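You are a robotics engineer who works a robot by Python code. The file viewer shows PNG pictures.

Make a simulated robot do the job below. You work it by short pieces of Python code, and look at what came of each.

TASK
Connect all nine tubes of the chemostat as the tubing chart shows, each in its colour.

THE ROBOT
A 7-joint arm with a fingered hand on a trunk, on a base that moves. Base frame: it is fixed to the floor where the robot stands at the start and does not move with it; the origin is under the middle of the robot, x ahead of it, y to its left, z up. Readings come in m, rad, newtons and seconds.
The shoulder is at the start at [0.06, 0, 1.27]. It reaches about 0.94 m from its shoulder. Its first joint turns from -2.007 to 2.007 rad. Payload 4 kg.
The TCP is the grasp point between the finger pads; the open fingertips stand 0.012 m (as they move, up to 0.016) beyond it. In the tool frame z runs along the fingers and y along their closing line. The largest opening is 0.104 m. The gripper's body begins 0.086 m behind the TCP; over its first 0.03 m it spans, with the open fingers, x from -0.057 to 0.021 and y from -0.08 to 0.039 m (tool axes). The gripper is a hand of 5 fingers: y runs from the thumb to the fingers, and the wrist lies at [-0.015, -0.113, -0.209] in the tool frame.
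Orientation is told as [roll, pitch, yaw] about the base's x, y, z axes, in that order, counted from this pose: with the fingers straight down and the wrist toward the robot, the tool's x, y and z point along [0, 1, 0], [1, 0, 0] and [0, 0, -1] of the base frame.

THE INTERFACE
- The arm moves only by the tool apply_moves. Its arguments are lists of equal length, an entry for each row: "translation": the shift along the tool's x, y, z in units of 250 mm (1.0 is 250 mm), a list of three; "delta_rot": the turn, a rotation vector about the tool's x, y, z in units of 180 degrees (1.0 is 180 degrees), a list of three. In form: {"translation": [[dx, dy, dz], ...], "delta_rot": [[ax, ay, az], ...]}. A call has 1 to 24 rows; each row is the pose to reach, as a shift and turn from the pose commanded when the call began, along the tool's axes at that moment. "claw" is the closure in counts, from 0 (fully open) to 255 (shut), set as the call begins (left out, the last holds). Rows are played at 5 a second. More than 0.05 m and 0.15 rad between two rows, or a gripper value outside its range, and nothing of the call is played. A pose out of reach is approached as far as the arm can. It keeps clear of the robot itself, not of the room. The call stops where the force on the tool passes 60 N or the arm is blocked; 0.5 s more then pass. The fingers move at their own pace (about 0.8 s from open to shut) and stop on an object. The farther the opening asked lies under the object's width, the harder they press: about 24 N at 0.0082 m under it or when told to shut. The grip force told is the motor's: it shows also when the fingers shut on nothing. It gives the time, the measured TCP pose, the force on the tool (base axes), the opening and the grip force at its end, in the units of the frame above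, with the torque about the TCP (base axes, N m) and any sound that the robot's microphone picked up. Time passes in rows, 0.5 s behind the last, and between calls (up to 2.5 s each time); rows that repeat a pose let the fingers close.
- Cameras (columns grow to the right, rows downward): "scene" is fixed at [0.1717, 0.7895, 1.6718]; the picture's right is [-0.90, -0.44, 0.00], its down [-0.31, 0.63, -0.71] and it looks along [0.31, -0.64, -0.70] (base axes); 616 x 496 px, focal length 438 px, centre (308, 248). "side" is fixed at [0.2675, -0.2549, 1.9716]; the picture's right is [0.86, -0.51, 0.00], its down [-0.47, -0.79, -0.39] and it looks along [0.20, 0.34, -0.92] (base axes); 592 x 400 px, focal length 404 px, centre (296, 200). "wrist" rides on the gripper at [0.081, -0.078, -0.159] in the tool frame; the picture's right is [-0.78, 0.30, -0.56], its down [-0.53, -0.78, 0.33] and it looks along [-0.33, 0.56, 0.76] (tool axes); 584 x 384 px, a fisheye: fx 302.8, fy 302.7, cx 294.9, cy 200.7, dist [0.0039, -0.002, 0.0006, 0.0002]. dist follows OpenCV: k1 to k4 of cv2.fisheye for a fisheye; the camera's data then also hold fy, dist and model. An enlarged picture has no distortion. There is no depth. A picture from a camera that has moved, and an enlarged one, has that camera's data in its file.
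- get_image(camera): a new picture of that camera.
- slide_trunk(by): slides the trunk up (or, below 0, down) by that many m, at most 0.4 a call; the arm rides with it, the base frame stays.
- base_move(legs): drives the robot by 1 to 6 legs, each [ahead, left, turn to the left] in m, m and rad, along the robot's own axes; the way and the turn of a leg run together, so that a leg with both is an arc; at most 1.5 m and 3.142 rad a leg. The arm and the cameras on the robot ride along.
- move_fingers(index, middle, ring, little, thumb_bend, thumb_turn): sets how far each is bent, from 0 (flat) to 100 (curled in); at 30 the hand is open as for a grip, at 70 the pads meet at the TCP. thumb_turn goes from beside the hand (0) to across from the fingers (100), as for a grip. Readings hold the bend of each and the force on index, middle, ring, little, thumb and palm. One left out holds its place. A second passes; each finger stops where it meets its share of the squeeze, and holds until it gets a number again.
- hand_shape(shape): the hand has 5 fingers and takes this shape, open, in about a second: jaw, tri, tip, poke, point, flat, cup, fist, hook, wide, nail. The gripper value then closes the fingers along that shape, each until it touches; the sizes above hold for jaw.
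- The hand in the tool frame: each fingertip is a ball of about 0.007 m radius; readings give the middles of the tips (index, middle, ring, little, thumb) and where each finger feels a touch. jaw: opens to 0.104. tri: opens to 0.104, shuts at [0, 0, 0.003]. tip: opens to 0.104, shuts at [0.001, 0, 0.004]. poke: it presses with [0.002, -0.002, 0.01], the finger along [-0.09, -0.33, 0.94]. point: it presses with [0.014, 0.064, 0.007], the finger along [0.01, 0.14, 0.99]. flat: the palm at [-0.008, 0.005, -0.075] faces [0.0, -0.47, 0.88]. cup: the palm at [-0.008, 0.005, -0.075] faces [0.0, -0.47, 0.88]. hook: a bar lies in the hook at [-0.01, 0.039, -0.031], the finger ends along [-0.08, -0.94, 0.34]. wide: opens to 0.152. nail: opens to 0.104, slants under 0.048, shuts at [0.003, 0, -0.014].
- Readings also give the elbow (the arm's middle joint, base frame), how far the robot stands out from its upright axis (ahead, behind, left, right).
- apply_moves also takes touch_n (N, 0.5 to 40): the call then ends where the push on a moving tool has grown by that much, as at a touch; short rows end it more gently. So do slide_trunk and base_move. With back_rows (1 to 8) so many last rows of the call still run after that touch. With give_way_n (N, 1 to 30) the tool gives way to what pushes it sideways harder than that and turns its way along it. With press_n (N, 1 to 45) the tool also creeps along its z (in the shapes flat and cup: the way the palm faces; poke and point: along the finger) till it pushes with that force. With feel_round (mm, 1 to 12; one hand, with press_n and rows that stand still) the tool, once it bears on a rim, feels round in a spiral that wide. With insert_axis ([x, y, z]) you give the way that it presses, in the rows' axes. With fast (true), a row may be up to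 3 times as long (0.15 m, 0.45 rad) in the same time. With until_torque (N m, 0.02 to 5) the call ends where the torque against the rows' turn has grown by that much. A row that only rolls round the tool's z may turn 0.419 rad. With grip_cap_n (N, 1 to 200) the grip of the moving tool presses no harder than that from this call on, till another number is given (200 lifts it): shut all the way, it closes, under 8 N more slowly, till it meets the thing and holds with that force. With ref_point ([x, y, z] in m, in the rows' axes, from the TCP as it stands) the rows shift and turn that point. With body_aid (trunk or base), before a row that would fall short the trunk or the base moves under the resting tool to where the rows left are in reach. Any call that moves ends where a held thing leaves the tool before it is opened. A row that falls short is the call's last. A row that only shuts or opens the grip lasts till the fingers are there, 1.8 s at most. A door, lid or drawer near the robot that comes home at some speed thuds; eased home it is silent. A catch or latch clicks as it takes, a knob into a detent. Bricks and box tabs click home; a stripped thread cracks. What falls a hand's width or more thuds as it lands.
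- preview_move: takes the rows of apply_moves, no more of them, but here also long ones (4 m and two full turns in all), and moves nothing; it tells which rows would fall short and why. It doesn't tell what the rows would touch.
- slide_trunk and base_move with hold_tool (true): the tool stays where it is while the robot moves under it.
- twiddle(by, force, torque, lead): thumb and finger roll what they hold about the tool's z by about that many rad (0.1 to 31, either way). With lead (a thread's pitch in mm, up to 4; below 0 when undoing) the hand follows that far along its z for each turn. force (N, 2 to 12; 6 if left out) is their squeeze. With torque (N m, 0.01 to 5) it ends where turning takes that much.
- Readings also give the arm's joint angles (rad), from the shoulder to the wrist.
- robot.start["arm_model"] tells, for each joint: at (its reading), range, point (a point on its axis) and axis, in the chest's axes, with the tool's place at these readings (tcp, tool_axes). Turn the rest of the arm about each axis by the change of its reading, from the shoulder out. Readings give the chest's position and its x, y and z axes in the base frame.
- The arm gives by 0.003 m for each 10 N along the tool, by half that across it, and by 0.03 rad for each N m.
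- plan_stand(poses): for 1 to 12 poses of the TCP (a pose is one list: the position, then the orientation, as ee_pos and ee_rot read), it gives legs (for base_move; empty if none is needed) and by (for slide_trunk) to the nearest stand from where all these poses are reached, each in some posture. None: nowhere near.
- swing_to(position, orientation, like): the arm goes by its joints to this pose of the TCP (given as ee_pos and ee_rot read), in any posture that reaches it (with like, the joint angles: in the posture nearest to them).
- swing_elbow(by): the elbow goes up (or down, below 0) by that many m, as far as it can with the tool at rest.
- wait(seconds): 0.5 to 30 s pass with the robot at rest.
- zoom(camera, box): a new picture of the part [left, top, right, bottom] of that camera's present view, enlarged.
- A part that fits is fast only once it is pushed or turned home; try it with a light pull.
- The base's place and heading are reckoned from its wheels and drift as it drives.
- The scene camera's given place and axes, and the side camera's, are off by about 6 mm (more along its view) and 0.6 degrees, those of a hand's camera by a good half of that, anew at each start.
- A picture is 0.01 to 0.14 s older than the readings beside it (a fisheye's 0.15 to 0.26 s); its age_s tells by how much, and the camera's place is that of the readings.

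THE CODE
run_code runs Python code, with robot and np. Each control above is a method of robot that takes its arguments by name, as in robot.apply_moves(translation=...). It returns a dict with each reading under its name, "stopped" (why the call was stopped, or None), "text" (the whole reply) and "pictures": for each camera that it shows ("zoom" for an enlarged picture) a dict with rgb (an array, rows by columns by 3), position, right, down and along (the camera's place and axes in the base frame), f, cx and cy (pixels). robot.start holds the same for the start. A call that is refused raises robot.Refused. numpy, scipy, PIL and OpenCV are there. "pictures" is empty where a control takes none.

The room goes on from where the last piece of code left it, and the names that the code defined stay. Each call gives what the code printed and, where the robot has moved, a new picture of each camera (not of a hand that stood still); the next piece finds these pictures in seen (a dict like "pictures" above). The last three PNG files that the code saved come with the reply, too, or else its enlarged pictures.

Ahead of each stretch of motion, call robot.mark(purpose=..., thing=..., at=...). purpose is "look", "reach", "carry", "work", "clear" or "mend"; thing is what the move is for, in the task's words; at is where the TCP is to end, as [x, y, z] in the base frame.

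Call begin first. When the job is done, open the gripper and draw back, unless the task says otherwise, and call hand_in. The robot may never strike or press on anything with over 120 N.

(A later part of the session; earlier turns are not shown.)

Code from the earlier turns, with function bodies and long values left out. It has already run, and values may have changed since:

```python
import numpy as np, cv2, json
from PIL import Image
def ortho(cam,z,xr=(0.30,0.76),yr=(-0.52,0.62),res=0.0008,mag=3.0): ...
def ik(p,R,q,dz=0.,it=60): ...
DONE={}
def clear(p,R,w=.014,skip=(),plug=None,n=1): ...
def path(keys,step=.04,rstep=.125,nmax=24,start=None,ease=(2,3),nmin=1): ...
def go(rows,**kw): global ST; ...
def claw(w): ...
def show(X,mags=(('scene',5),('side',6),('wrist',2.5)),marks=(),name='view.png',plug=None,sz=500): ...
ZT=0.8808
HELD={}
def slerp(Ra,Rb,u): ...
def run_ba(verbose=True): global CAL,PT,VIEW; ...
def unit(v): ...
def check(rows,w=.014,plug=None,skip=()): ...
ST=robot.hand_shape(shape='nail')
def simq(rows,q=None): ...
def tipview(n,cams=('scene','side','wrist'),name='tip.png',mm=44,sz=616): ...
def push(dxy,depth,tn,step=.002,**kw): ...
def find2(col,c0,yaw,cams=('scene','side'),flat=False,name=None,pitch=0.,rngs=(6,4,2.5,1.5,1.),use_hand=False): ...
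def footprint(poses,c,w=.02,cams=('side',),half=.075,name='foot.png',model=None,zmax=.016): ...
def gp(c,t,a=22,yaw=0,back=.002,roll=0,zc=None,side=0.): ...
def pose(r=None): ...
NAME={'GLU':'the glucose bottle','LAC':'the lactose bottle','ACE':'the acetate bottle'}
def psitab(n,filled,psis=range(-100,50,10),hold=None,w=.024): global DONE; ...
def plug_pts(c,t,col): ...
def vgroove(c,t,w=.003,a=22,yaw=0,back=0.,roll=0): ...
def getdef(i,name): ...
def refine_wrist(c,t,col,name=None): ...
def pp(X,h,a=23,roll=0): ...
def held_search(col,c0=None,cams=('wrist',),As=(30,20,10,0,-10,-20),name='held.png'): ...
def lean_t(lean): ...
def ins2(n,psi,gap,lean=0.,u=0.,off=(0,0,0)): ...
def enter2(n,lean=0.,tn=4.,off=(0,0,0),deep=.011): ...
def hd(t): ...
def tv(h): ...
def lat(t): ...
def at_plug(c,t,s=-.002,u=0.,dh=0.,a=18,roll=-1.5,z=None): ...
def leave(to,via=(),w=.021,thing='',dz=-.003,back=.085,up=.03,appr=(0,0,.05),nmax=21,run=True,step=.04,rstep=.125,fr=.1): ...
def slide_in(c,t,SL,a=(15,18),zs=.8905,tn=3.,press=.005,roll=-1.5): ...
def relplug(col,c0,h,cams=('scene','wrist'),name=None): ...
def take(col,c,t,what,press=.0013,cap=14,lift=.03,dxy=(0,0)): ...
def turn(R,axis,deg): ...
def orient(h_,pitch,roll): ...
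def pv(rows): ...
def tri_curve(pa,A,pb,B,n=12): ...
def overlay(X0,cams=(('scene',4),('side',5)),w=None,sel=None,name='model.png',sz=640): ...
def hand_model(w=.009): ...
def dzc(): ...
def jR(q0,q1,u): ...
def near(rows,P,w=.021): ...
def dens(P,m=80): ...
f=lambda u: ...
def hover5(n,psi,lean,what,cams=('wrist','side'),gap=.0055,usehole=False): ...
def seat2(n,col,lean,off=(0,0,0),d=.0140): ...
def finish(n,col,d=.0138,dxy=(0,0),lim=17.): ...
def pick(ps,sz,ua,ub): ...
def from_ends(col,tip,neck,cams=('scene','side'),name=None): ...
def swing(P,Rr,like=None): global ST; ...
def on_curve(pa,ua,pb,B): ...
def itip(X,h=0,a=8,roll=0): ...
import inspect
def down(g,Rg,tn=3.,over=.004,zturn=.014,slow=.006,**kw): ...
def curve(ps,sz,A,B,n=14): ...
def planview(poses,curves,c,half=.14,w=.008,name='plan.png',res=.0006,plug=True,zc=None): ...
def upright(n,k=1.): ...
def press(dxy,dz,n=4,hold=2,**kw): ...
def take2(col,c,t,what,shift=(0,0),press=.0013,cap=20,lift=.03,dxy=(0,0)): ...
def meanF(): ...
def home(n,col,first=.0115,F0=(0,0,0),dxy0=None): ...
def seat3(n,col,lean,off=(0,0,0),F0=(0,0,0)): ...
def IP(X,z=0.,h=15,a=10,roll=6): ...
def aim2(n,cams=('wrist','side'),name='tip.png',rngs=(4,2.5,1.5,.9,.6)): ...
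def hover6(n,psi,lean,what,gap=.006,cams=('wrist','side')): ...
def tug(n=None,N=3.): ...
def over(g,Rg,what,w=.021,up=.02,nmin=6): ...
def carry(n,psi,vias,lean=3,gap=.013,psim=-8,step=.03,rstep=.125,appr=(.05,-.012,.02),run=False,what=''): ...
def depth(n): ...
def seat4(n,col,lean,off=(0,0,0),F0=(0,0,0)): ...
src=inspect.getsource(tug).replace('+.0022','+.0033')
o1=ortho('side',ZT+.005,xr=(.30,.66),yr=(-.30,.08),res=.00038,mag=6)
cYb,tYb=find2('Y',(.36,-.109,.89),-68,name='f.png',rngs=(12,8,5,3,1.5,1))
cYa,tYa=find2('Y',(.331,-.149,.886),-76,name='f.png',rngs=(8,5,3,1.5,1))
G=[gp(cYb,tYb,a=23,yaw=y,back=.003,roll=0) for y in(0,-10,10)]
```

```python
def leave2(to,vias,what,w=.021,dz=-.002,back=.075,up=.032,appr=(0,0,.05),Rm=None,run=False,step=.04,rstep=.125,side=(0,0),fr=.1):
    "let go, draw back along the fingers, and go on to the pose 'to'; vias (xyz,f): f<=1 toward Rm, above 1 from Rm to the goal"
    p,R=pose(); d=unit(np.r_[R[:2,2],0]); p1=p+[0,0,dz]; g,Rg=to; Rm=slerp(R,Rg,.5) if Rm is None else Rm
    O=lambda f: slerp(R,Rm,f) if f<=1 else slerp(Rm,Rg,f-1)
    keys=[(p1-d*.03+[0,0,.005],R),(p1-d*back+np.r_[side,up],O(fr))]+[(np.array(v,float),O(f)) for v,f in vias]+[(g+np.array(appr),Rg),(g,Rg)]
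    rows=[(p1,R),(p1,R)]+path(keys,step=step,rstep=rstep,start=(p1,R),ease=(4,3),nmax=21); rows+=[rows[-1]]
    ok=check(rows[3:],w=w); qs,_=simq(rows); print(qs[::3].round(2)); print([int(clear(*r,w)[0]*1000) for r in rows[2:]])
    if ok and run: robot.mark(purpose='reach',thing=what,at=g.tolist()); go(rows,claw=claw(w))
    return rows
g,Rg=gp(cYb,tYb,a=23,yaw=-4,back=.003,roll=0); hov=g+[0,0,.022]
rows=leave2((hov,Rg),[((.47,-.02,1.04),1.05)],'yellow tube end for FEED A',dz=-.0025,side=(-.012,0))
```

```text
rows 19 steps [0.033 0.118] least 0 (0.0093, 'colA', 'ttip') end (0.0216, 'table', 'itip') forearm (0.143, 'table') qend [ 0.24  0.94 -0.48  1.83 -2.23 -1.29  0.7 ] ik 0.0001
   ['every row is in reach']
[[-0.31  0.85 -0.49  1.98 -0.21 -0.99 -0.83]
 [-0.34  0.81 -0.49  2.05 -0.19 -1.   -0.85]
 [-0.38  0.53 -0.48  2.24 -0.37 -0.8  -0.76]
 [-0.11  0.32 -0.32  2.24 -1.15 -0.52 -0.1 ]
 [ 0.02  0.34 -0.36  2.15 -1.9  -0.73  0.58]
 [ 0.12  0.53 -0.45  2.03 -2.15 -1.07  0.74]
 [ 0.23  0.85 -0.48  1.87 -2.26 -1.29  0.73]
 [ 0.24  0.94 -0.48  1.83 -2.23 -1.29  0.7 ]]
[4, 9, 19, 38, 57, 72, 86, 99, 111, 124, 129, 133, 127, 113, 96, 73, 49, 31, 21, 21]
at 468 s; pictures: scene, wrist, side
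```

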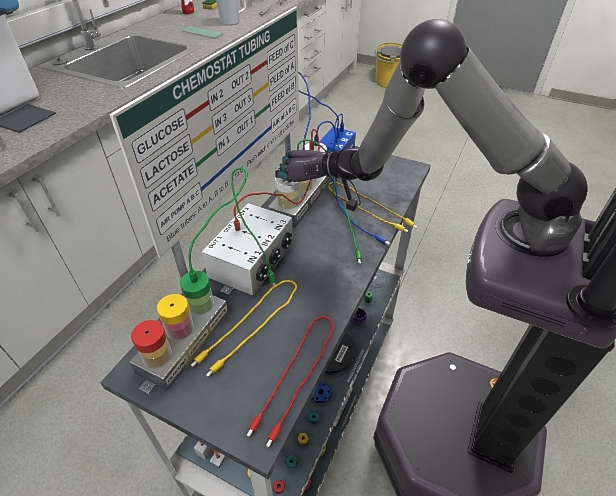

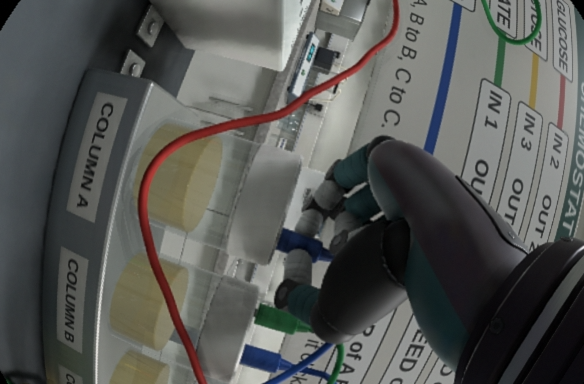

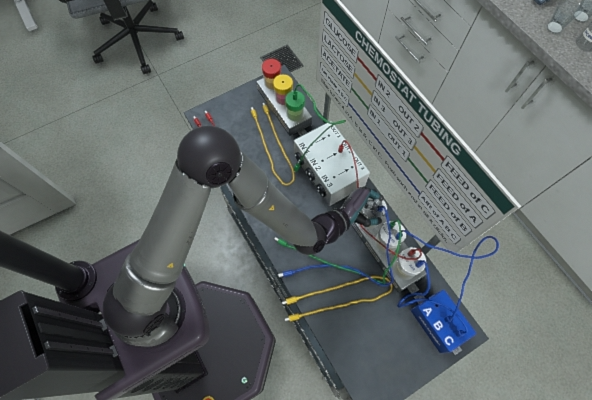

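```python
robot.mark(purpose='reach',thing='yellow tube end for FEED A',at=g.tolist()); go(rows,claw=claw(.021))
cYb,tYb=relplug('Y',cYb,hd(tYb),name='f.png')
```

```text
t 472.7 stop None pos [0.347, -0.1056, 0.8949] F [0.0, -0.4, 1.0] T [0.01, 0.01, 0.0] w 0.0212 grip 0.0 ff [0.0, 0.0, 0.0, 0.1, 0.0, 0.0]
  q [0.272, 0.923, -0.44, 1.843, -2.25, -1.265, 0.705] elbow [0.3292, -0.0747, 1.387] trunk [-0.755, 0.235] tips [0.0035, 0.0183, -0.0138] [0.002, -0.0184, -0.0149]
  > joints allow a turn about the tool's z of: [1.745, -4.363]
  > stops so far: 1
  off [ 1.0929 -0.2095 -0.1465] [ 0.07 -0.46 -0.23]
plug [ 0.3464 -0.1077  0.8862] yaw -76.3 pitch -0.8 inl 106 125
wrist says [-0.9  0.3 -0.5] heading -75.6 inl 58 75
pinch vs plug: along -5.0 lat 1.3 up 24.1  dh 3.9
at 473 s; pictures: scene, wrist, side, f.png
```

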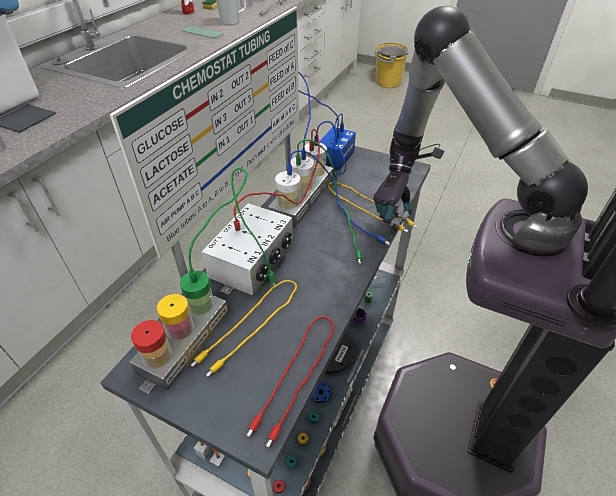

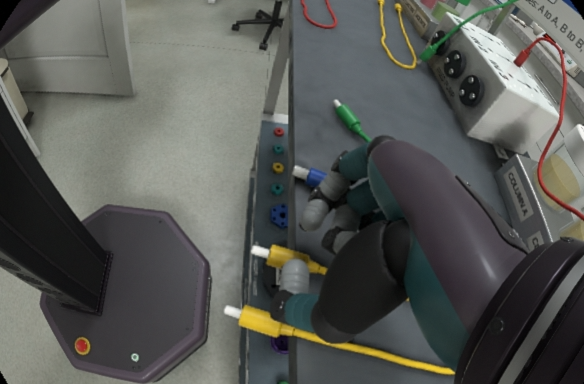

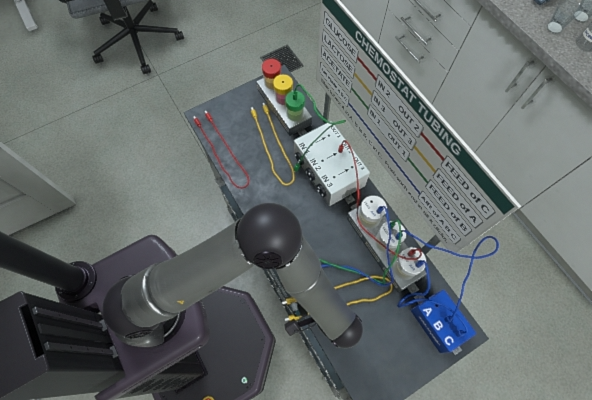

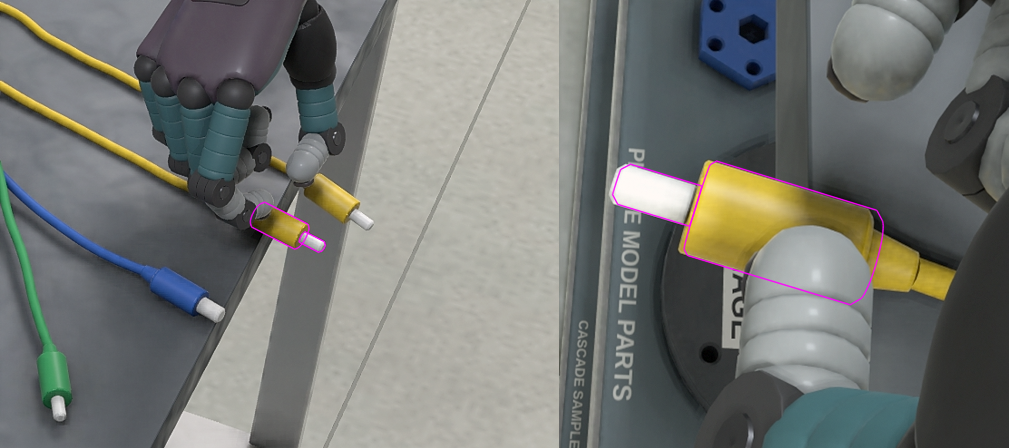

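```python
cYb=np.array([.3459,-.1070,.8876]); tYb=tv(-76)
g,Rg=gp(cYb,tYb,a=23,yaw=-4,back=.003,roll=-.5)
r=down(g,Rg,zturn=.014,over=.003); p,R=pose(); print((p-g)*1000)
c_,t_=relplug('Y',cYb,-76,name='f.png')
```

```text
t 475.1 stop stopped in row 9: the force on the tool changed by as much as was asked; the commanded pose now lies on the row's line, as far along as the tool got pos [0.3441, -0.1048, 0.8741] F [0.9, 0.3, 2.6] T [0.04, -0.06, 0.04] w 0.0201 grip 0.1 ff [2.0, 0.0, 0.0, 0.0, 0.3, 0.0]
  q [0.283, 0.995, -0.426, 1.808, -2.234, -1.257, 0.698] elbow [0.3411, -0.0844, 1.3659] trunk [-0.755, 0.235] tips [0.0019, 0.0179, -0.0131] [0.002, -0.0184, -0.0149]
  > touch: [[-0.0024, 0.0168, -0.0081], -, -, -, -]
  > joints allow a turn about the tool's z of: [5.411, -4.363]
  > stops so far: 1
  > stopped in row 9: the force on the tool changed by as much as was asked; the commanded pose now lies on the row's line, as far along as the tool got
  off [-0.7316  0.6669  4.3749] [-0.21  0.05 -0.15]
[-0.3942  0.6335  0.6082]
plug [ 0.3458 -0.1057  0.8882] yaw -76.3 pitch -0.0 inl 129 143
wrist says [-0.4 -0.   0.4] heading -75.7 inl 75 81
pinch vs plug: along -3.1 lat -0.8 up -0.2  dh 4.0
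at 475 s; pictures: scene, wrist, side, f.png
```

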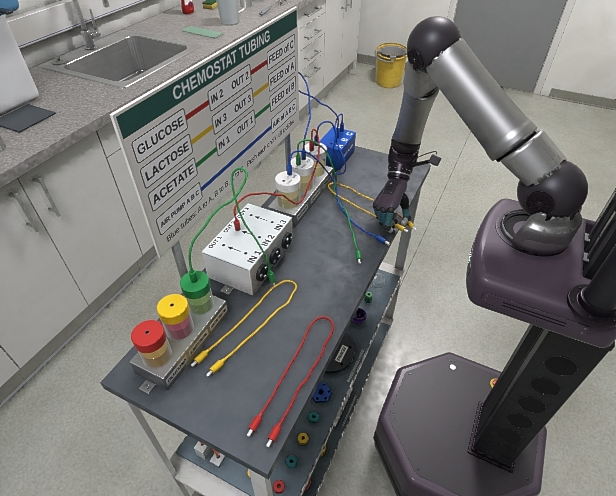

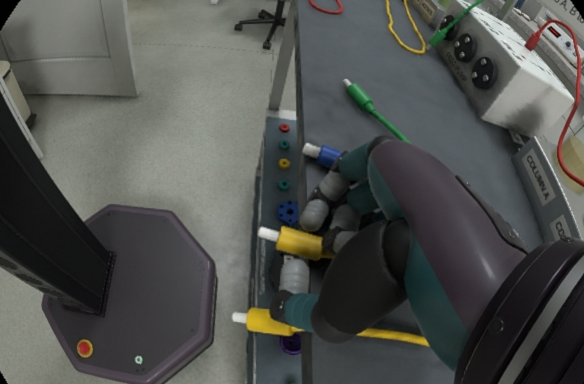

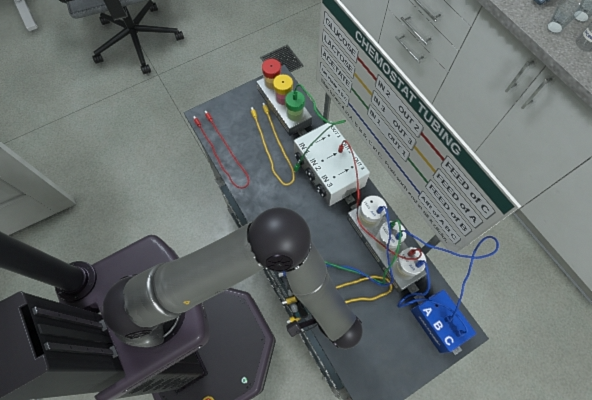

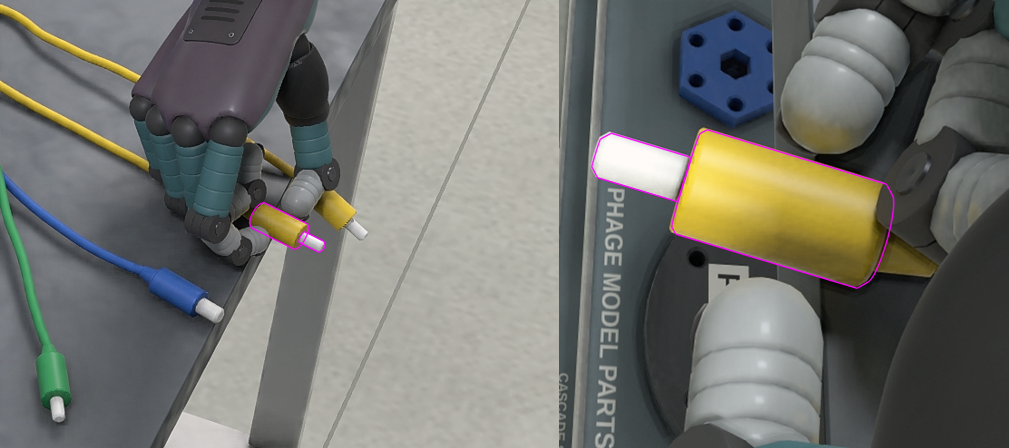

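```python
take2('Y',c_,t_,'yellow tube end for FEED A',shift=(0,0),press=.0006,lift=.028,dxy=(.002,.008))
```

```text
t 477.5 stop None pos [0.3446, -0.1057, 0.871] F [-1.5, 0.3, 0.3] T [-0.02, 0.0, -0.02] w 0.0085 grip 8.9 ff [9.7, 0.0, 0.0, 0.0, 7.8, 0.0]
  q [0.281, 0.998, -0.424, 1.81, -2.234, -1.253, 0.696] elbow [0.3421, -0.083, 1.3643] trunk [-0.755, 0.235] tips [0.004, 0.0098, -0.0138] [0.0034, -0.0127, -0.0157]
  > mean force: [-0.86, -0.07, 0.4]
  > touch: [[0.0017, 0.0072, -0.0139], -, -, -, [0.0025, -0.0072, -0.0147]]
  > joints allow a turn about the tool's z of: [5.411, -4.363]
  > stops so far: 1
  off [-0.4662  0.0225 -2.0906] [-0.04  0.04  0.14]
t 479.2 stop None pos [0.3477, -0.0971, 0.9001] F [-0.1, -0.3, -1.7] T [0.0, 0.01, 0.01] w 0.0083 grip 9.2 ff [7.5, 0.1, 0.0, 0.0, 7.4, 0.0]
  q [0.246, 0.922, -0.443, 1.845, -2.251, -1.279, 0.738] elbow [0.3305, -0.0671, 1.3846] trunk [-0.755, 0.235] tips [0.004, 0.0098, -0.0138] [0.0034, -0.0127, -0.0157]
  > touch: [[0.0041, 0.0069, -0.0148], -, -, -, [0.0029, -0.007, -0.0149]]
  > joints allow a turn about the tool's z of: [1.745, -4.363]
  > stops so far: 1
  off [0.5298 0.6909 0.0246] [-0.03  0.04 -0.08]
held [  4.8  -1.3 -13.5] a,side (np.float64(22.7), np.float64(-4.4)) pinch at -2.4 miss [ 0.2  1.1 -0.1] inl 72 72 shift [[-0.0, 0.0]] | world tip [ 0.3239 -0.0919  0.9143] tilt [-55.7  13.6]
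at 479 s; pictures: scene, wrist, side, held.png
```

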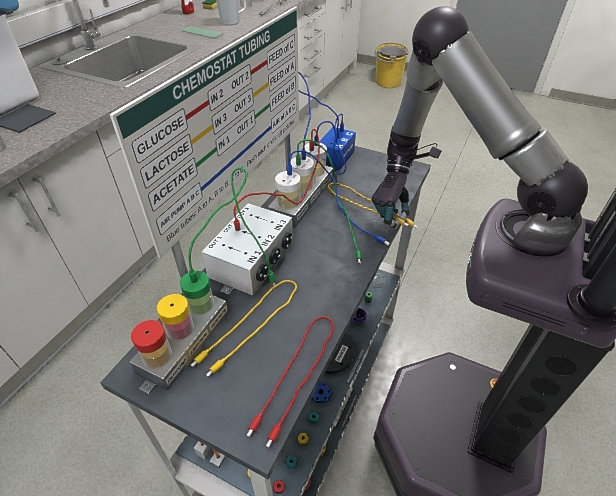

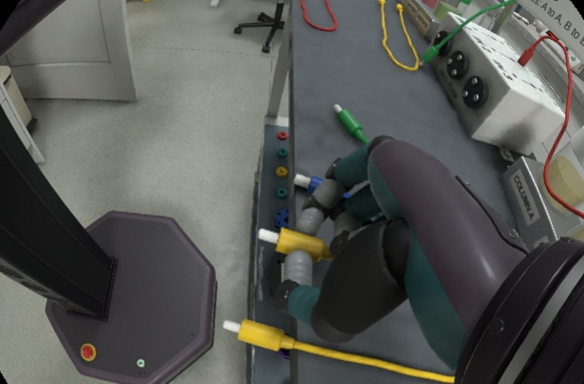

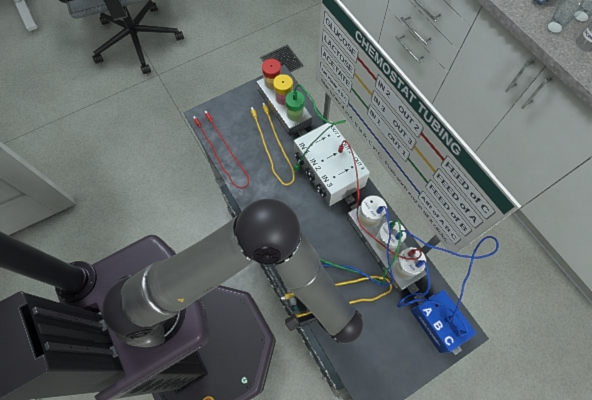

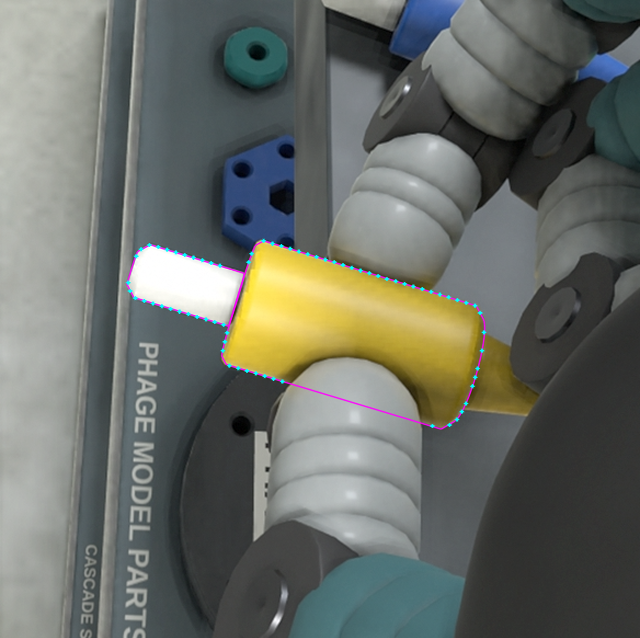

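```python
psitab('FA',list(DONE),psis=range(-80,0,10))
p,R=pose(); pl=(HELD['c'],HELD['t']); Rm=ins2('FA',-20,.013,6)[1]; e=np.array([.50,-.005,1.05])
rows=path([(np.array([.362,-.088,.975]),slerp(R,Rm,.1)),(np.array([.42,-.05,1.045]),slerp(R,Rm,.35)),(e,slerp(R,Rm,.68))],step=.026,rstep=.115,ease=(2,1)); qs,_=simq(rows); print(qs[::3].round(2))
if check(rows,w=.008,plug=pl):
    robot.mark(purpose='carry',thing='yellow tube end to FEED of column A',at=e.tolist()); go(rows)
    ps=show(np.array([.5,-.12,.93]),mags=(('scene',3),('side',2.4)),sz=560)
```

```text
FA ['PC', 'AC', 'FC', 'ACE', 'AB', 'PB', 'OUT2', 'FB', 'AA'] -80:11 -70:16 -60:14 -50:11 -40:8 -30:4 -20:0(plugAA/ttip) -10:-4(plugAA/ttip)
[[ 0.23  0.9  -0.46  1.85 -2.24 -1.29  0.74]
 [ 0.15  0.69 -0.52  1.95 -2.22 -1.27  0.73]
 [ 0.03  0.45 -0.55  2.05 -2.14 -1.14  0.71]
 [-0.06  0.32 -0.49  2.15 -1.88 -0.88  0.49]
 [-0.1   0.32 -0.4   2.22 -1.44 -0.72  0.06]]
rows 13 steps [0.024 0.106] least 0 (0.0337, 'table', 'itip') end (0.1203, 'pump', 'iDIP') forearm (0.154, 'table') qend [-0.1   0.32 -0.4   2.22 -1.44 -0.72  0.06] ik 0.0001
   ['every row is in reach']
t 482.5 stop None pos [0.4993, -0.0033, 1.049] F [0.1, -0.1, -0.8] T [-0.01, 0.02, -0.05] w 0.0082 grip 9.3 ff [7.3, 0.0, 0.0, 0.0, 7.4, 0.1]
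  q [-0.024, 0.309, -0.311, 2.224, -1.443, -0.693, 0.051] elbow [0.1655, 0.003, 1.509] trunk [-0.755, 0.235] tips [0.004, 0.0098, -0.0138] [0.0037, -0.0134, -0.0161]
  > touch: [[0.0042, 0.0055, -0.014], -, -, -, [0.003, -0.0076, -0.0157]]
  > joints allow a turn about the tool's z of: [6.283, -4.712]
  > stops so far: 1
  off [-0.567   1.4485 -1.381 ] [ 0.01  0.12 -0.02]
at 483 s; pictures: scene, wrist, side, view.png
```

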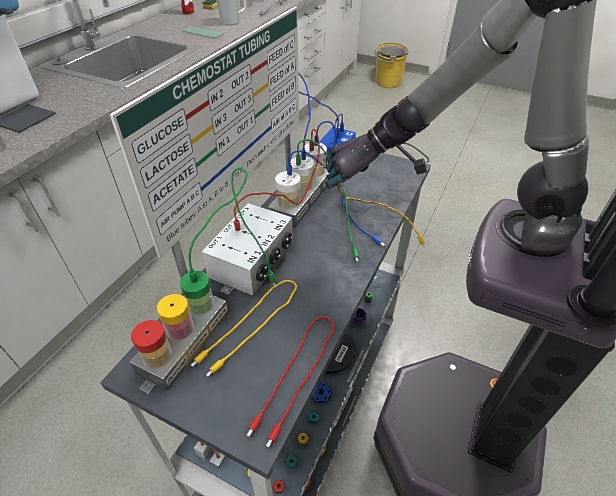

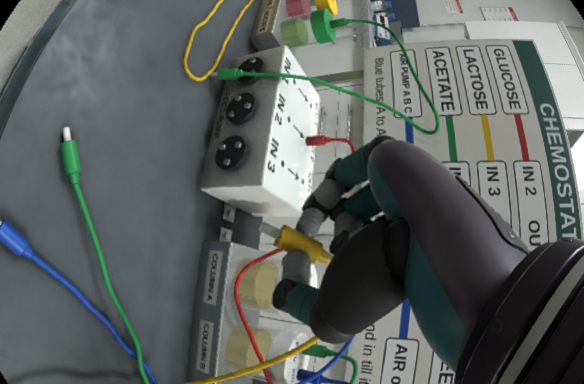

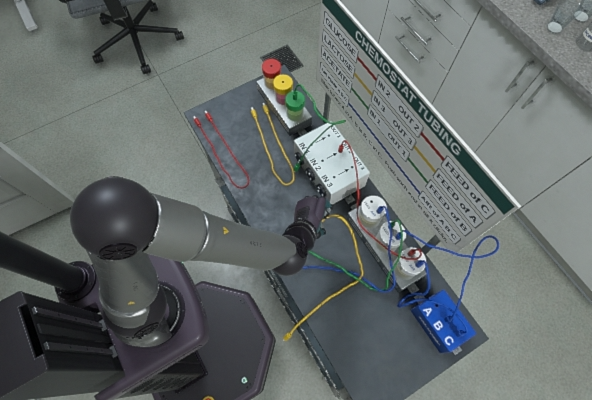

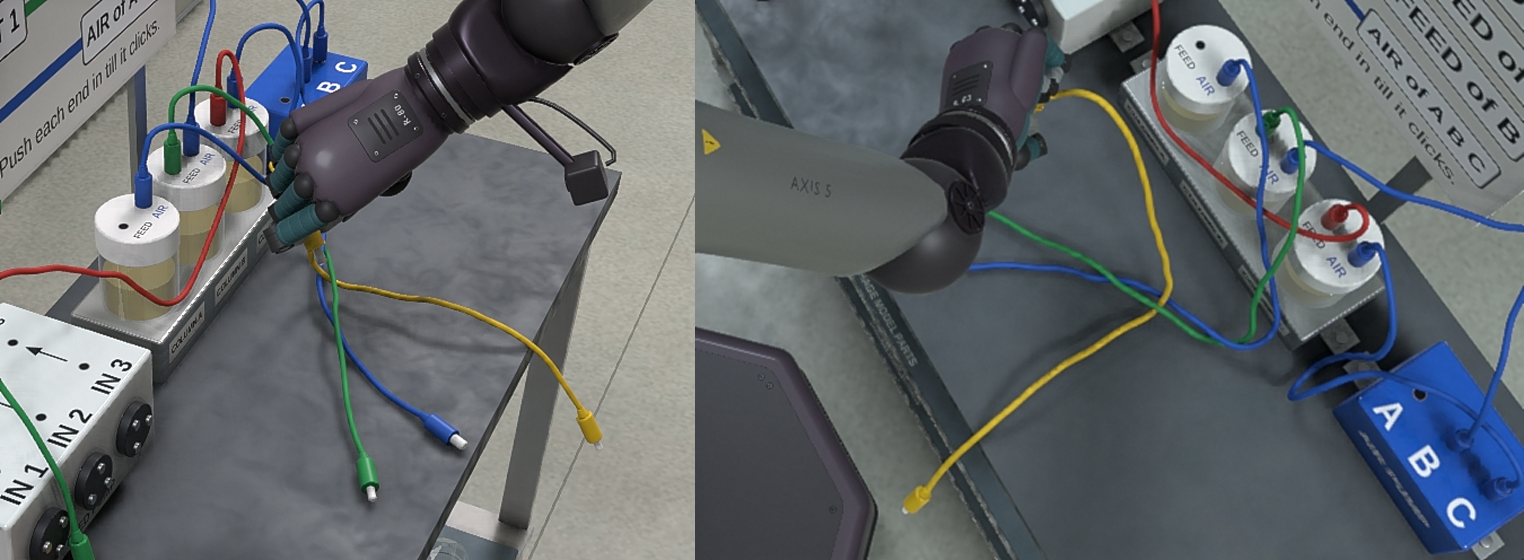

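```python
held_search('Y',name=None,As=(30,22,14,6))
p,R=pose(); pl=(HELD['c'],HELD['t']); h,Rh=ins2('FA',-48,.012,5); d=np.array([np.cos(np.radians(-48)),np.sin(np.radians(-48)),0])
rows=path([(np.array([.56,.025,1.065]),slerp(R,Rm,.9)),(h-d*.04+[-.008,0,.018],slerp(Rm,Rh,.9)),(h,Rh)],step=.024,rstep=.11,ease=(1,3)); rows+=[rows[-1]]
print([int(clear(*r,.008,plug=pl)[0]*1000) for r in rows]); qs,_=simq(rows); print(qs[::3].round(2))
if check(rows,w=.008,plug=pl):
    robot.mark(purpose='carry',thing='yellow tube end to FEED of column A',at=h.tolist()); go(rows)
    e=aim2('FA'); ps=show(np.array([.5,-.1,.93]),mags=(('scene',3),('side',2.4)),sz=560)
```

```text
held [  5.2  -1.2 -13.3] a,side (np.float64(5.7), np.float64(-1.4)) pinch at -2.3 miss [ 0.1  0.8 -1.2] inl 67 73 shift [[-0.0, 0.0]] | world tip [0.4706 0.0065 1.0409] tilt [-40.8  16.5]
[114, 106, 99, 89, 79, 68, 56, 42, 25, 18, 14, 12, 12]
[[-0.04  0.31 -0.3   2.23 -1.33 -0.68 -0.06]
 [-0.19  0.41 -0.3   2.27 -0.62 -0.76 -0.72]
 [-0.41  0.59 -0.35  2.2   0.   -0.92 -1.13]
 [-0.49  0.8  -0.4   2.02  0.37 -0.99 -1.29]
 [-0.47  0.85 -0.4   1.97  0.39 -0.99 -1.3 ]]
rows 13 steps [0.023 0.107] least 11 (0.012, 'colA', 'ptip') end (0.012, 'colA', 'ptip') forearm (0.128, 'pump') qend [-0.47  0.85 -0.4   1.97  0.39 -0.99 -1.3 ] ik 0.0001
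   ['every row is in reach']
t 489.8 stop None pos [0.6561, -0.0263, 1.044] F [-0.2, 0.1, 0.3] T [0.01, -0.01, 0.0] w 0.0065 grip 8.5 ff [9.4, 0.1, 0.0, 0.1, 9.4, 0.0]
  q [-0.475, 0.841, -0.41, 1.976, 0.379, -0.986, -1.29] elbow [0.2927, 0.1179, 1.4087] trunk [-0.755, 0.235] tips [0.0033, 0.0098, -0.0131] [0.0028, -0.0124, -0.0147]
  > touch: [[0.0041, 0.005, -0.0132], -, -, -, [0.0032, -0.0079, -0.0144]]
  > joints allow a turn about the tool's z of: [6.109, -4.014]
  > stops so far: 1
  off [-1.2108 -1.2814 -0.4756] [-0.19  0.18  0.16]
held [  5.4  -1.3 -12.6] a,side (np.float64(-5.0), np.float64(2.0)) pinch at -2.0 miss [-0.2  0.7 -2. ] inl 64 66 shift [[-0.0, 0.0]] | world tip [ 0.6427 -0.0102  1.0174] tilt [-8.  13.6]
all views: moved [ 0.2 -0.3  0.5] points [65, 26] inl 83 91 shift [[-0.3, -0.4], [0.1, -0.0]]
a,side (np.float64(-5.4), np.float64(2.6)) tip to port mm [  2.8  -3.  -13.1] tilt [-7.8 14.3]
at 496 s; pictures: scene, wrist, side, tip.png, view.png
```

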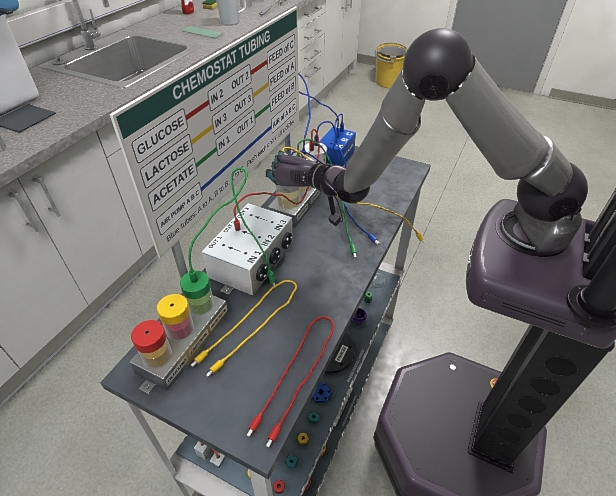

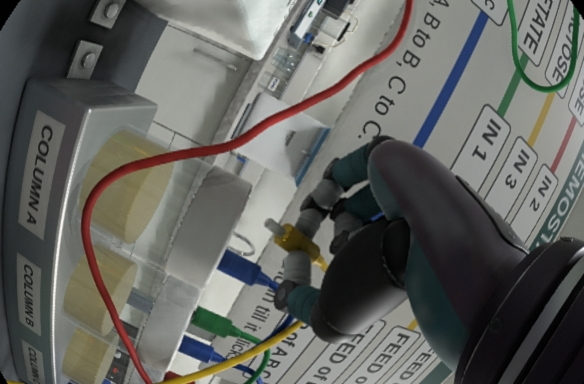

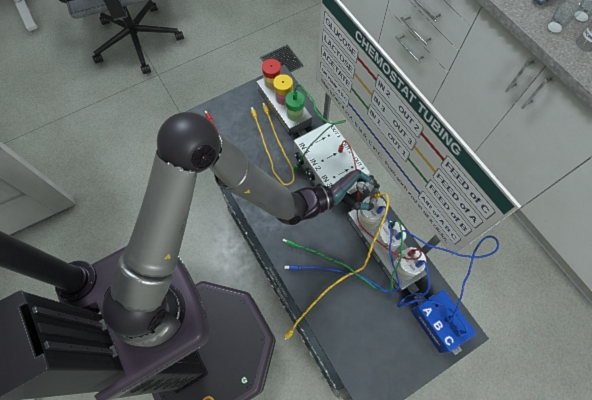

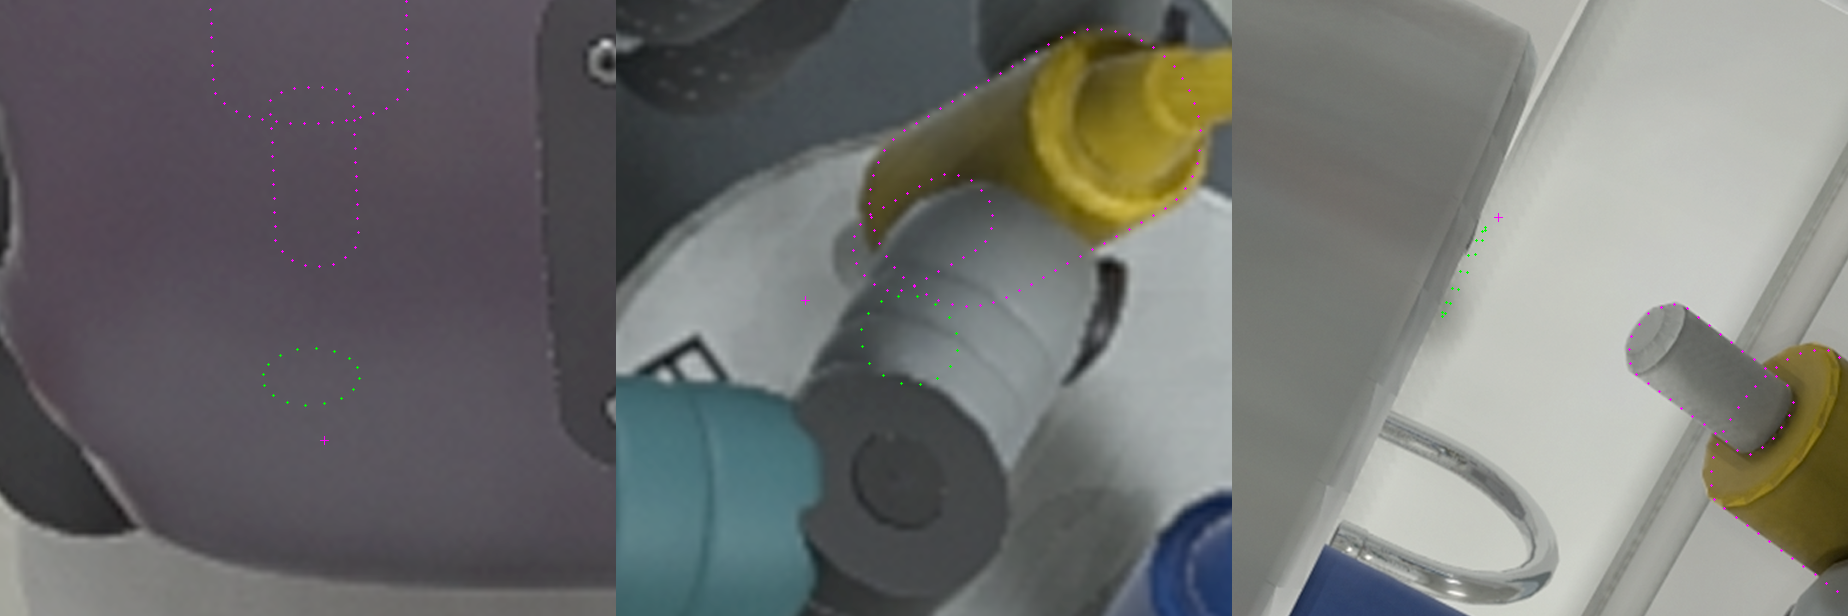

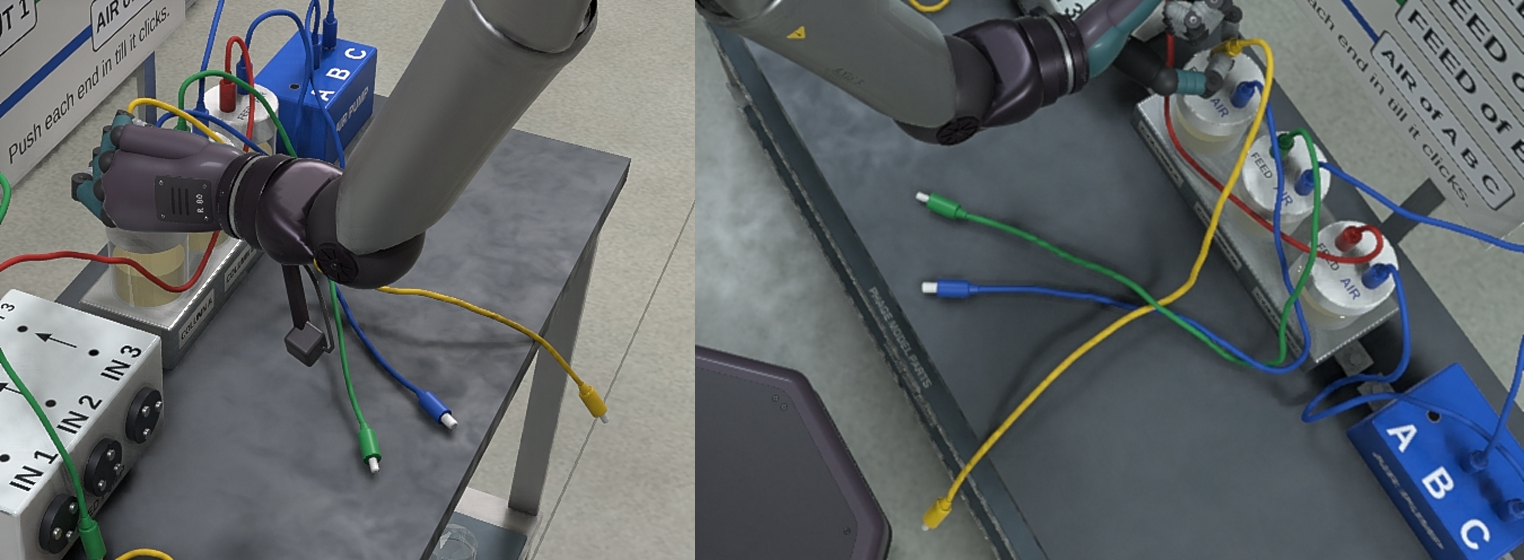

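```python
e=hover6('FA',-48,14,'yellow tube end to FEED of column A',gap=.0035)
```

```text
seated [(0.0065, 'colA', 'itip'), (0.0118, 'plugAA', 'ttip'), (0.0158, 'neckAA', 'ttip')]
rows 4 steps [0.004 0.035] least 2 (0.0034, 'colA', 'ptip') end (0.0034, 'colA', 'ptip') forearm (0.121, 'pump') qend [-0.49  0.88 -0.43  1.95  0.39 -0.97 -1.34] ik 0.0001
   ['every row is in reach']
t 500.1 stop None pos [0.6592, -0.0272, 1.0366] F [-0.6, -0.8, -0.4] T [0.02, 0.0, -0.01] w 0.0067 grip 8.5 ff [9.6, 0.0, 0.0, 0.0, 9.8, 0.0]
  q [-0.487, 0.876, -0.428, 1.957, 0.382, -0.981, -1.337] elbow [0.2969, 0.1284, 1.3983] trunk [-0.755, 0.235] tips [0.0042, 0.0093, -0.013] [0.0028, -0.0124, -0.0147]
  > touch: [[0.004, 0.0045, -0.0143], -, -, -, [0.0029, -0.0082, -0.0149]]
  > joints allow a turn about the tool's z of: [6.109, -3.84]
  > stops so far: 1
  off [-0.1527 -0.7284  0.9556] [ 0.1  -0.21 -0.13]
held [  6.3  -1.6 -13.3] a,side (np.float64(-11.8), np.float64(1.0)) pinch at -2.4 miss [-0.4  0.5 -1.7] inl 61 63 shift [[-0.0, 0.0]] | world tip [ 0.6425 -0.0112  1.0092] tilt [-14.3  13.8]
all views: moved [ 0.6 -0.3  0.5] points [65, 30] inl 85 95 shift [[-0.2, -0.3], [0.0, 0.0]]
a,side (np.float64(-10.8), np.float64(1.5)) tip to port mm [ 2.2 -1.5 -4.7] tilt [-13.3  13.5]
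at 500 s; pictures: scene, wrist, side, tip.png
```

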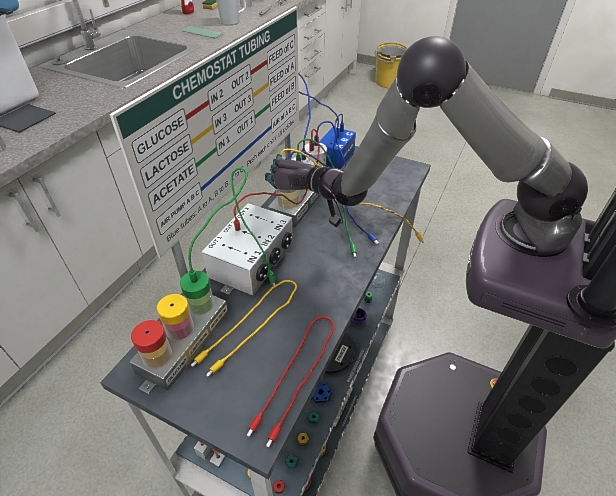

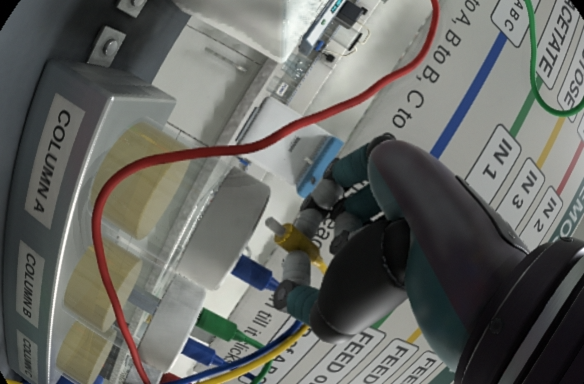

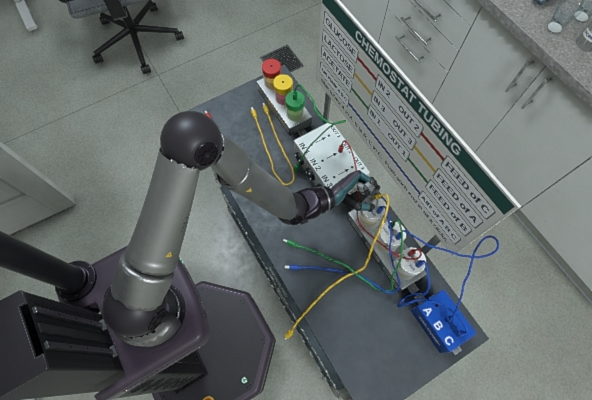

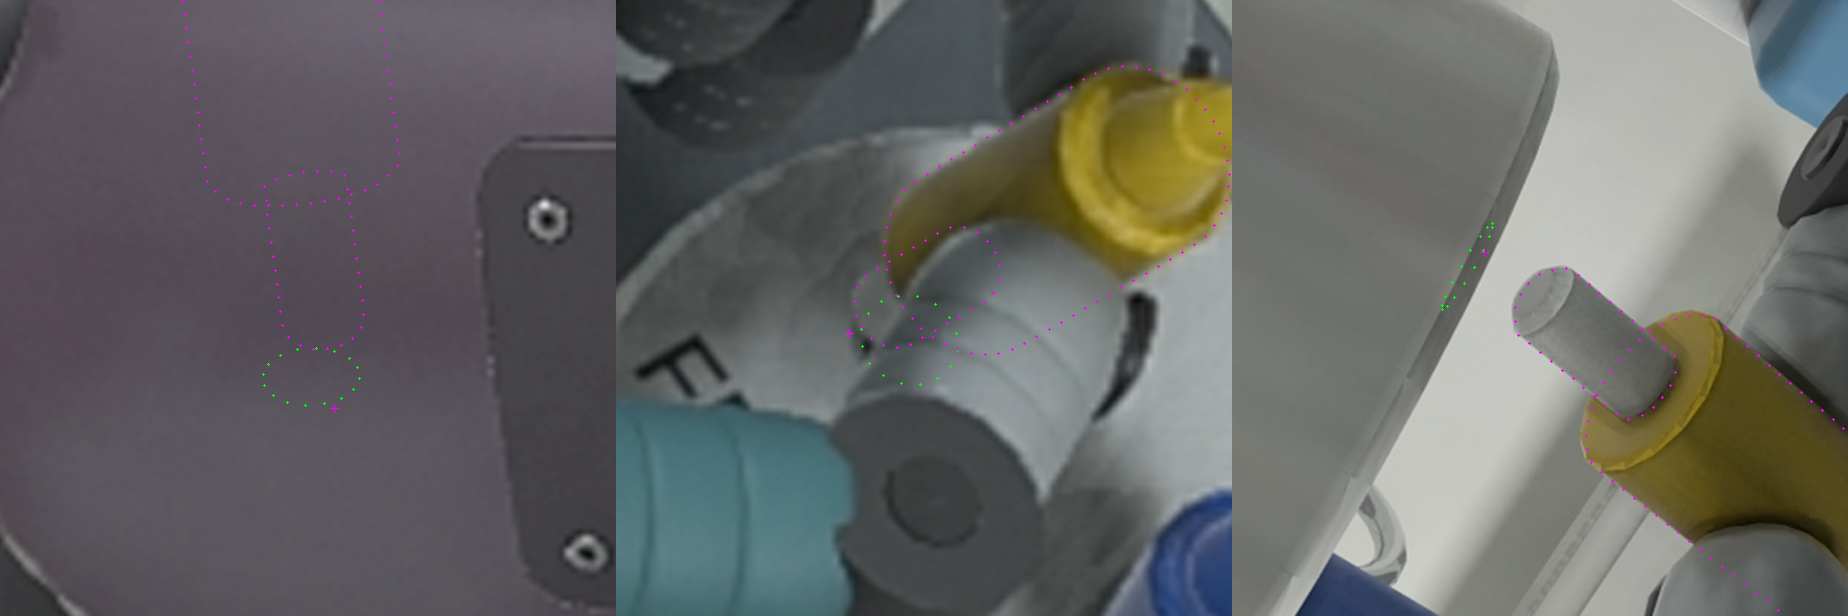

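```python
def enter3(n,lean,tn=6.,fwd=.0005):
    p,R=pose(); t=R@lean_t(lean); z=R[:,2]-(R[:,2]@t)*t; psi=np.degrees(np.arctan2(z[1],z[0])); d=unit(np.r_[z[:2],0])
    S=[(.0025,0),(0,0),(-.002,0),(-.0035,.1),(-.0046,.4),(-.0056,.72),(-.0068,1),(-.0088,1),(-.0108,1)]
    rows=[ins2(n,psi,gp_,lean,u,d*fwd*(1-u)) for gp_,u in S]
    robot.mark(purpose='work',thing='push the tube end into '+NAME[n],at=rows[-1][0].tolist()); go(rows,touch_n=tn)
    return aim2(n)
e=enter3('FA',19.5)
```

```text
t 502.5 stop None pos [0.656, -0.0221, 1.0245] F [0.1, -0.9, 4.9] T [0.02, 0.03, 0.02] w 0.0064 grip 20.2 ff [17.4, 0.0, 0.0, 0.1, 17.3, 0.0]
  q [-0.476, 0.904, -0.398, 1.957, 0.398, -1.018, -1.335] elbow [0.3035, 0.1278, 1.3912] trunk [-0.755, 0.235] tips [0.0042, 0.0093, -0.013] [0.0019, -0.0123, -0.0151]
  > touch: [[0.0026, 0.0049, -0.0131], -, -, -, [0.0027, -0.0076, -0.0153]]
  > joints allow a turn about the tool's z of: [6.109, -3.84]
  > stops so far: 1
  off [ 0.1356 -0.178   1.6526] [-0.11  0.23 -0.05]
held [  4.1  -0.9 -13. ] a,side (np.float64(7.5), np.float64(1.7)) pinch at -0.9 miss [ 0.2 -0.4 -1.2] inl 37 44 shift [[-0.0, 0.0]] | world tip [ 0.6457 -0.0125  0.9977] tilt [-0.9  0.9]
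all views: moved [ 0.5 -0.3 -0.1] points [48, 18] inl 51 66 shift [[0.3, -0.0], [0.0, 0.0]]
a,side (np.float64(6.8), np.float64(1.1)) tip to port mm [ 0.  -0.4  7.2] tilt [-1.8  1.1]
at 503 s; pictures: scene, wrist, side, tip.png
```

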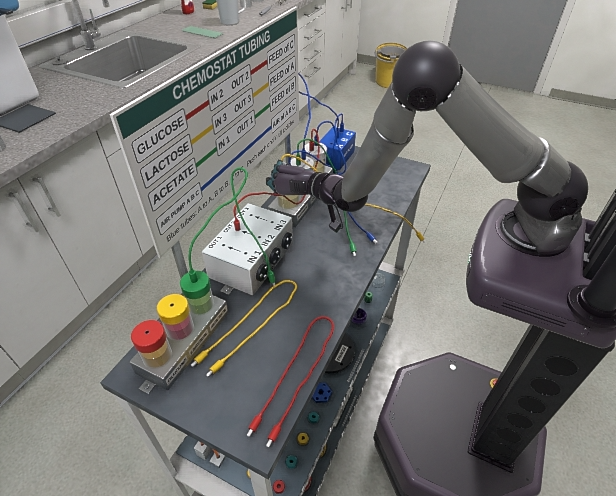

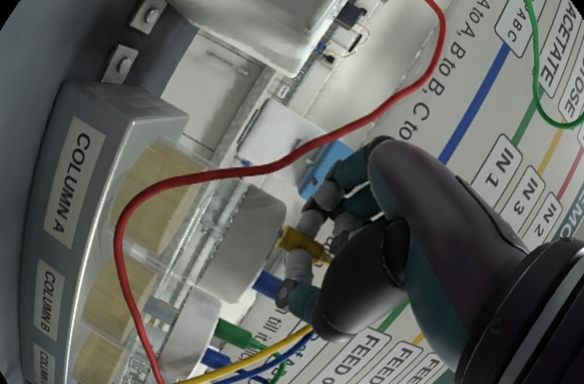

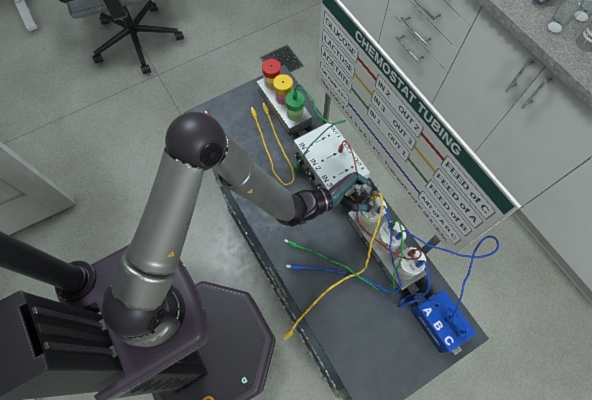

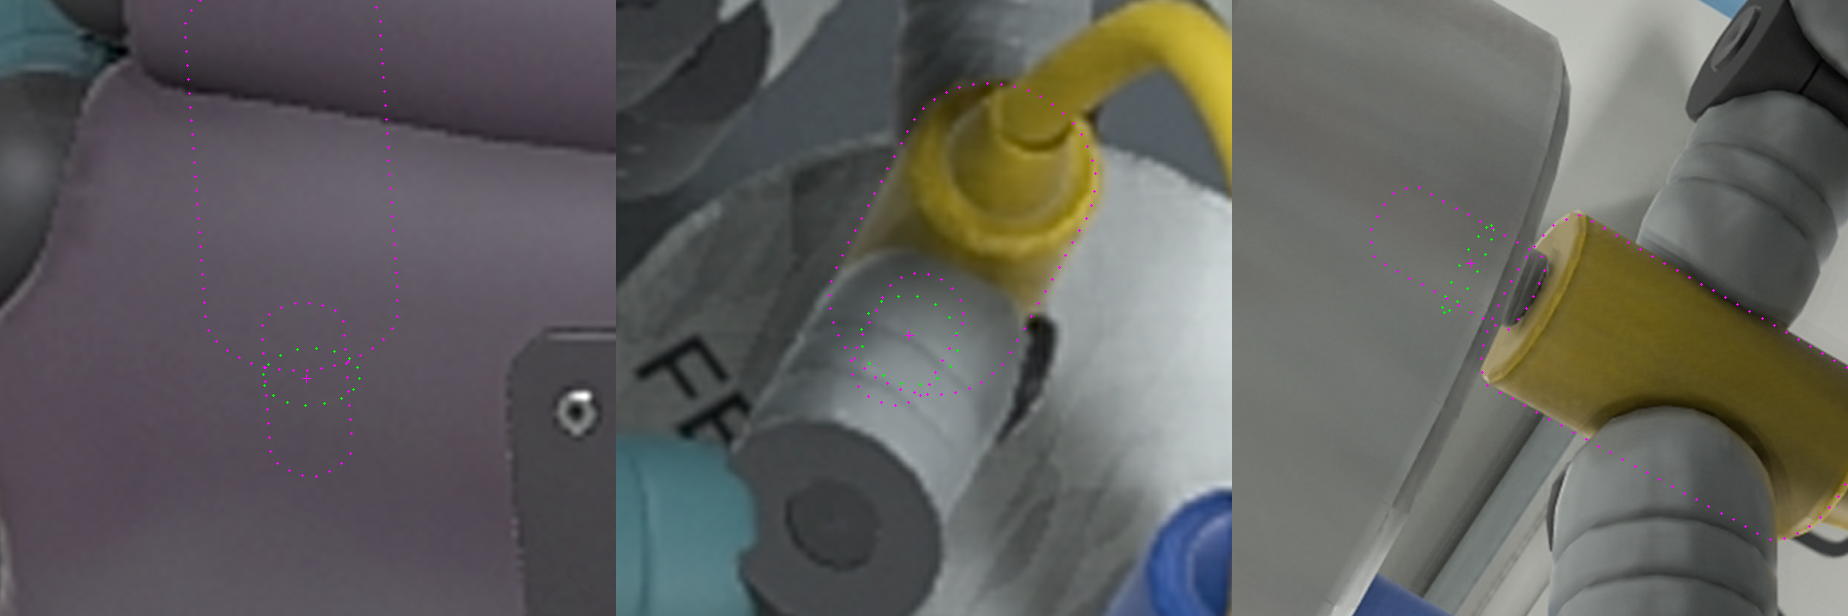

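```python
ok=home('FA','Y',first=.0105)
```

```text
t 504.3 stop None pos [0.6572, -0.0233, 1.0176] F [-0.8, -1.3, 13.7] T [0.1, 0.13, -0.01] w 0.0063 grip 21.8 ff [18.6, 0.0, 0.1, 0.0, 20.6, 0.1]
  q [-0.471, 0.93, -0.393, 1.946, 0.403, -1.035, -1.325] elbow [0.3082, 0.1266, 1.3829] trunk [-0.755, 0.235] tips [0.0042, 0.0093, -0.013] [0.0014, -0.0118, -0.0161]
  > mean force: [-1.77, -1.31, 12.23]
  > touch: [[0.004, 0.005, -0.0131], -, -, -, [0.0018, -0.0072, -0.0149]]
  > joints allow a turn about the tool's z of: [6.109, -4.014]
  > heard: snap
  > stops so far: 1
  off [ 0.8599 -1.1953  3.4567] [ 0.15 -0.3  -0.01]
  sank 6.9 ['heard: snap']
t 505.7 stop None pos [0.6559, -0.0231, 1.0202] F [-0.3, -2.1, -3.3] T [-0.04, -0.04, 0.0] w 0.006 grip 21.8 ff [16.0, 0.0, 0.1, 0.0, 17.3, 0.0]
  q [-0.476, 0.915, -0.398, 1.955, 0.4, -1.025, -1.332] elbow [0.3068, 0.1265, 1.3914] trunk [-0.755, 0.235] tips [0.0044, 0.009, -0.0132] [0.0039, -0.0125, -0.014]
  > touch: [[0.0048, 0.0045, -0.0141], -, -, -, [0.0041, -0.0073, -0.0147]]
  > joints allow a turn about the tool's z of: [6.109, -4.014]
  > stops so far: 1
  off [-0.3608 -0.4092 -6.761 ] [-0.29  0.32  0.11]
pull N -3.3
snapped True {'PC': 'B', 'AC': 'B', 'FC': 'R', 'ACE': 'G', 'AB': 'B', 'PB': 'B', 'OUT2': 'R', 'FB': 'G', 'AA': 'B', 'FA': 'Y'}
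at 506 s; pictures: scene, wrist, side, tip.png
```

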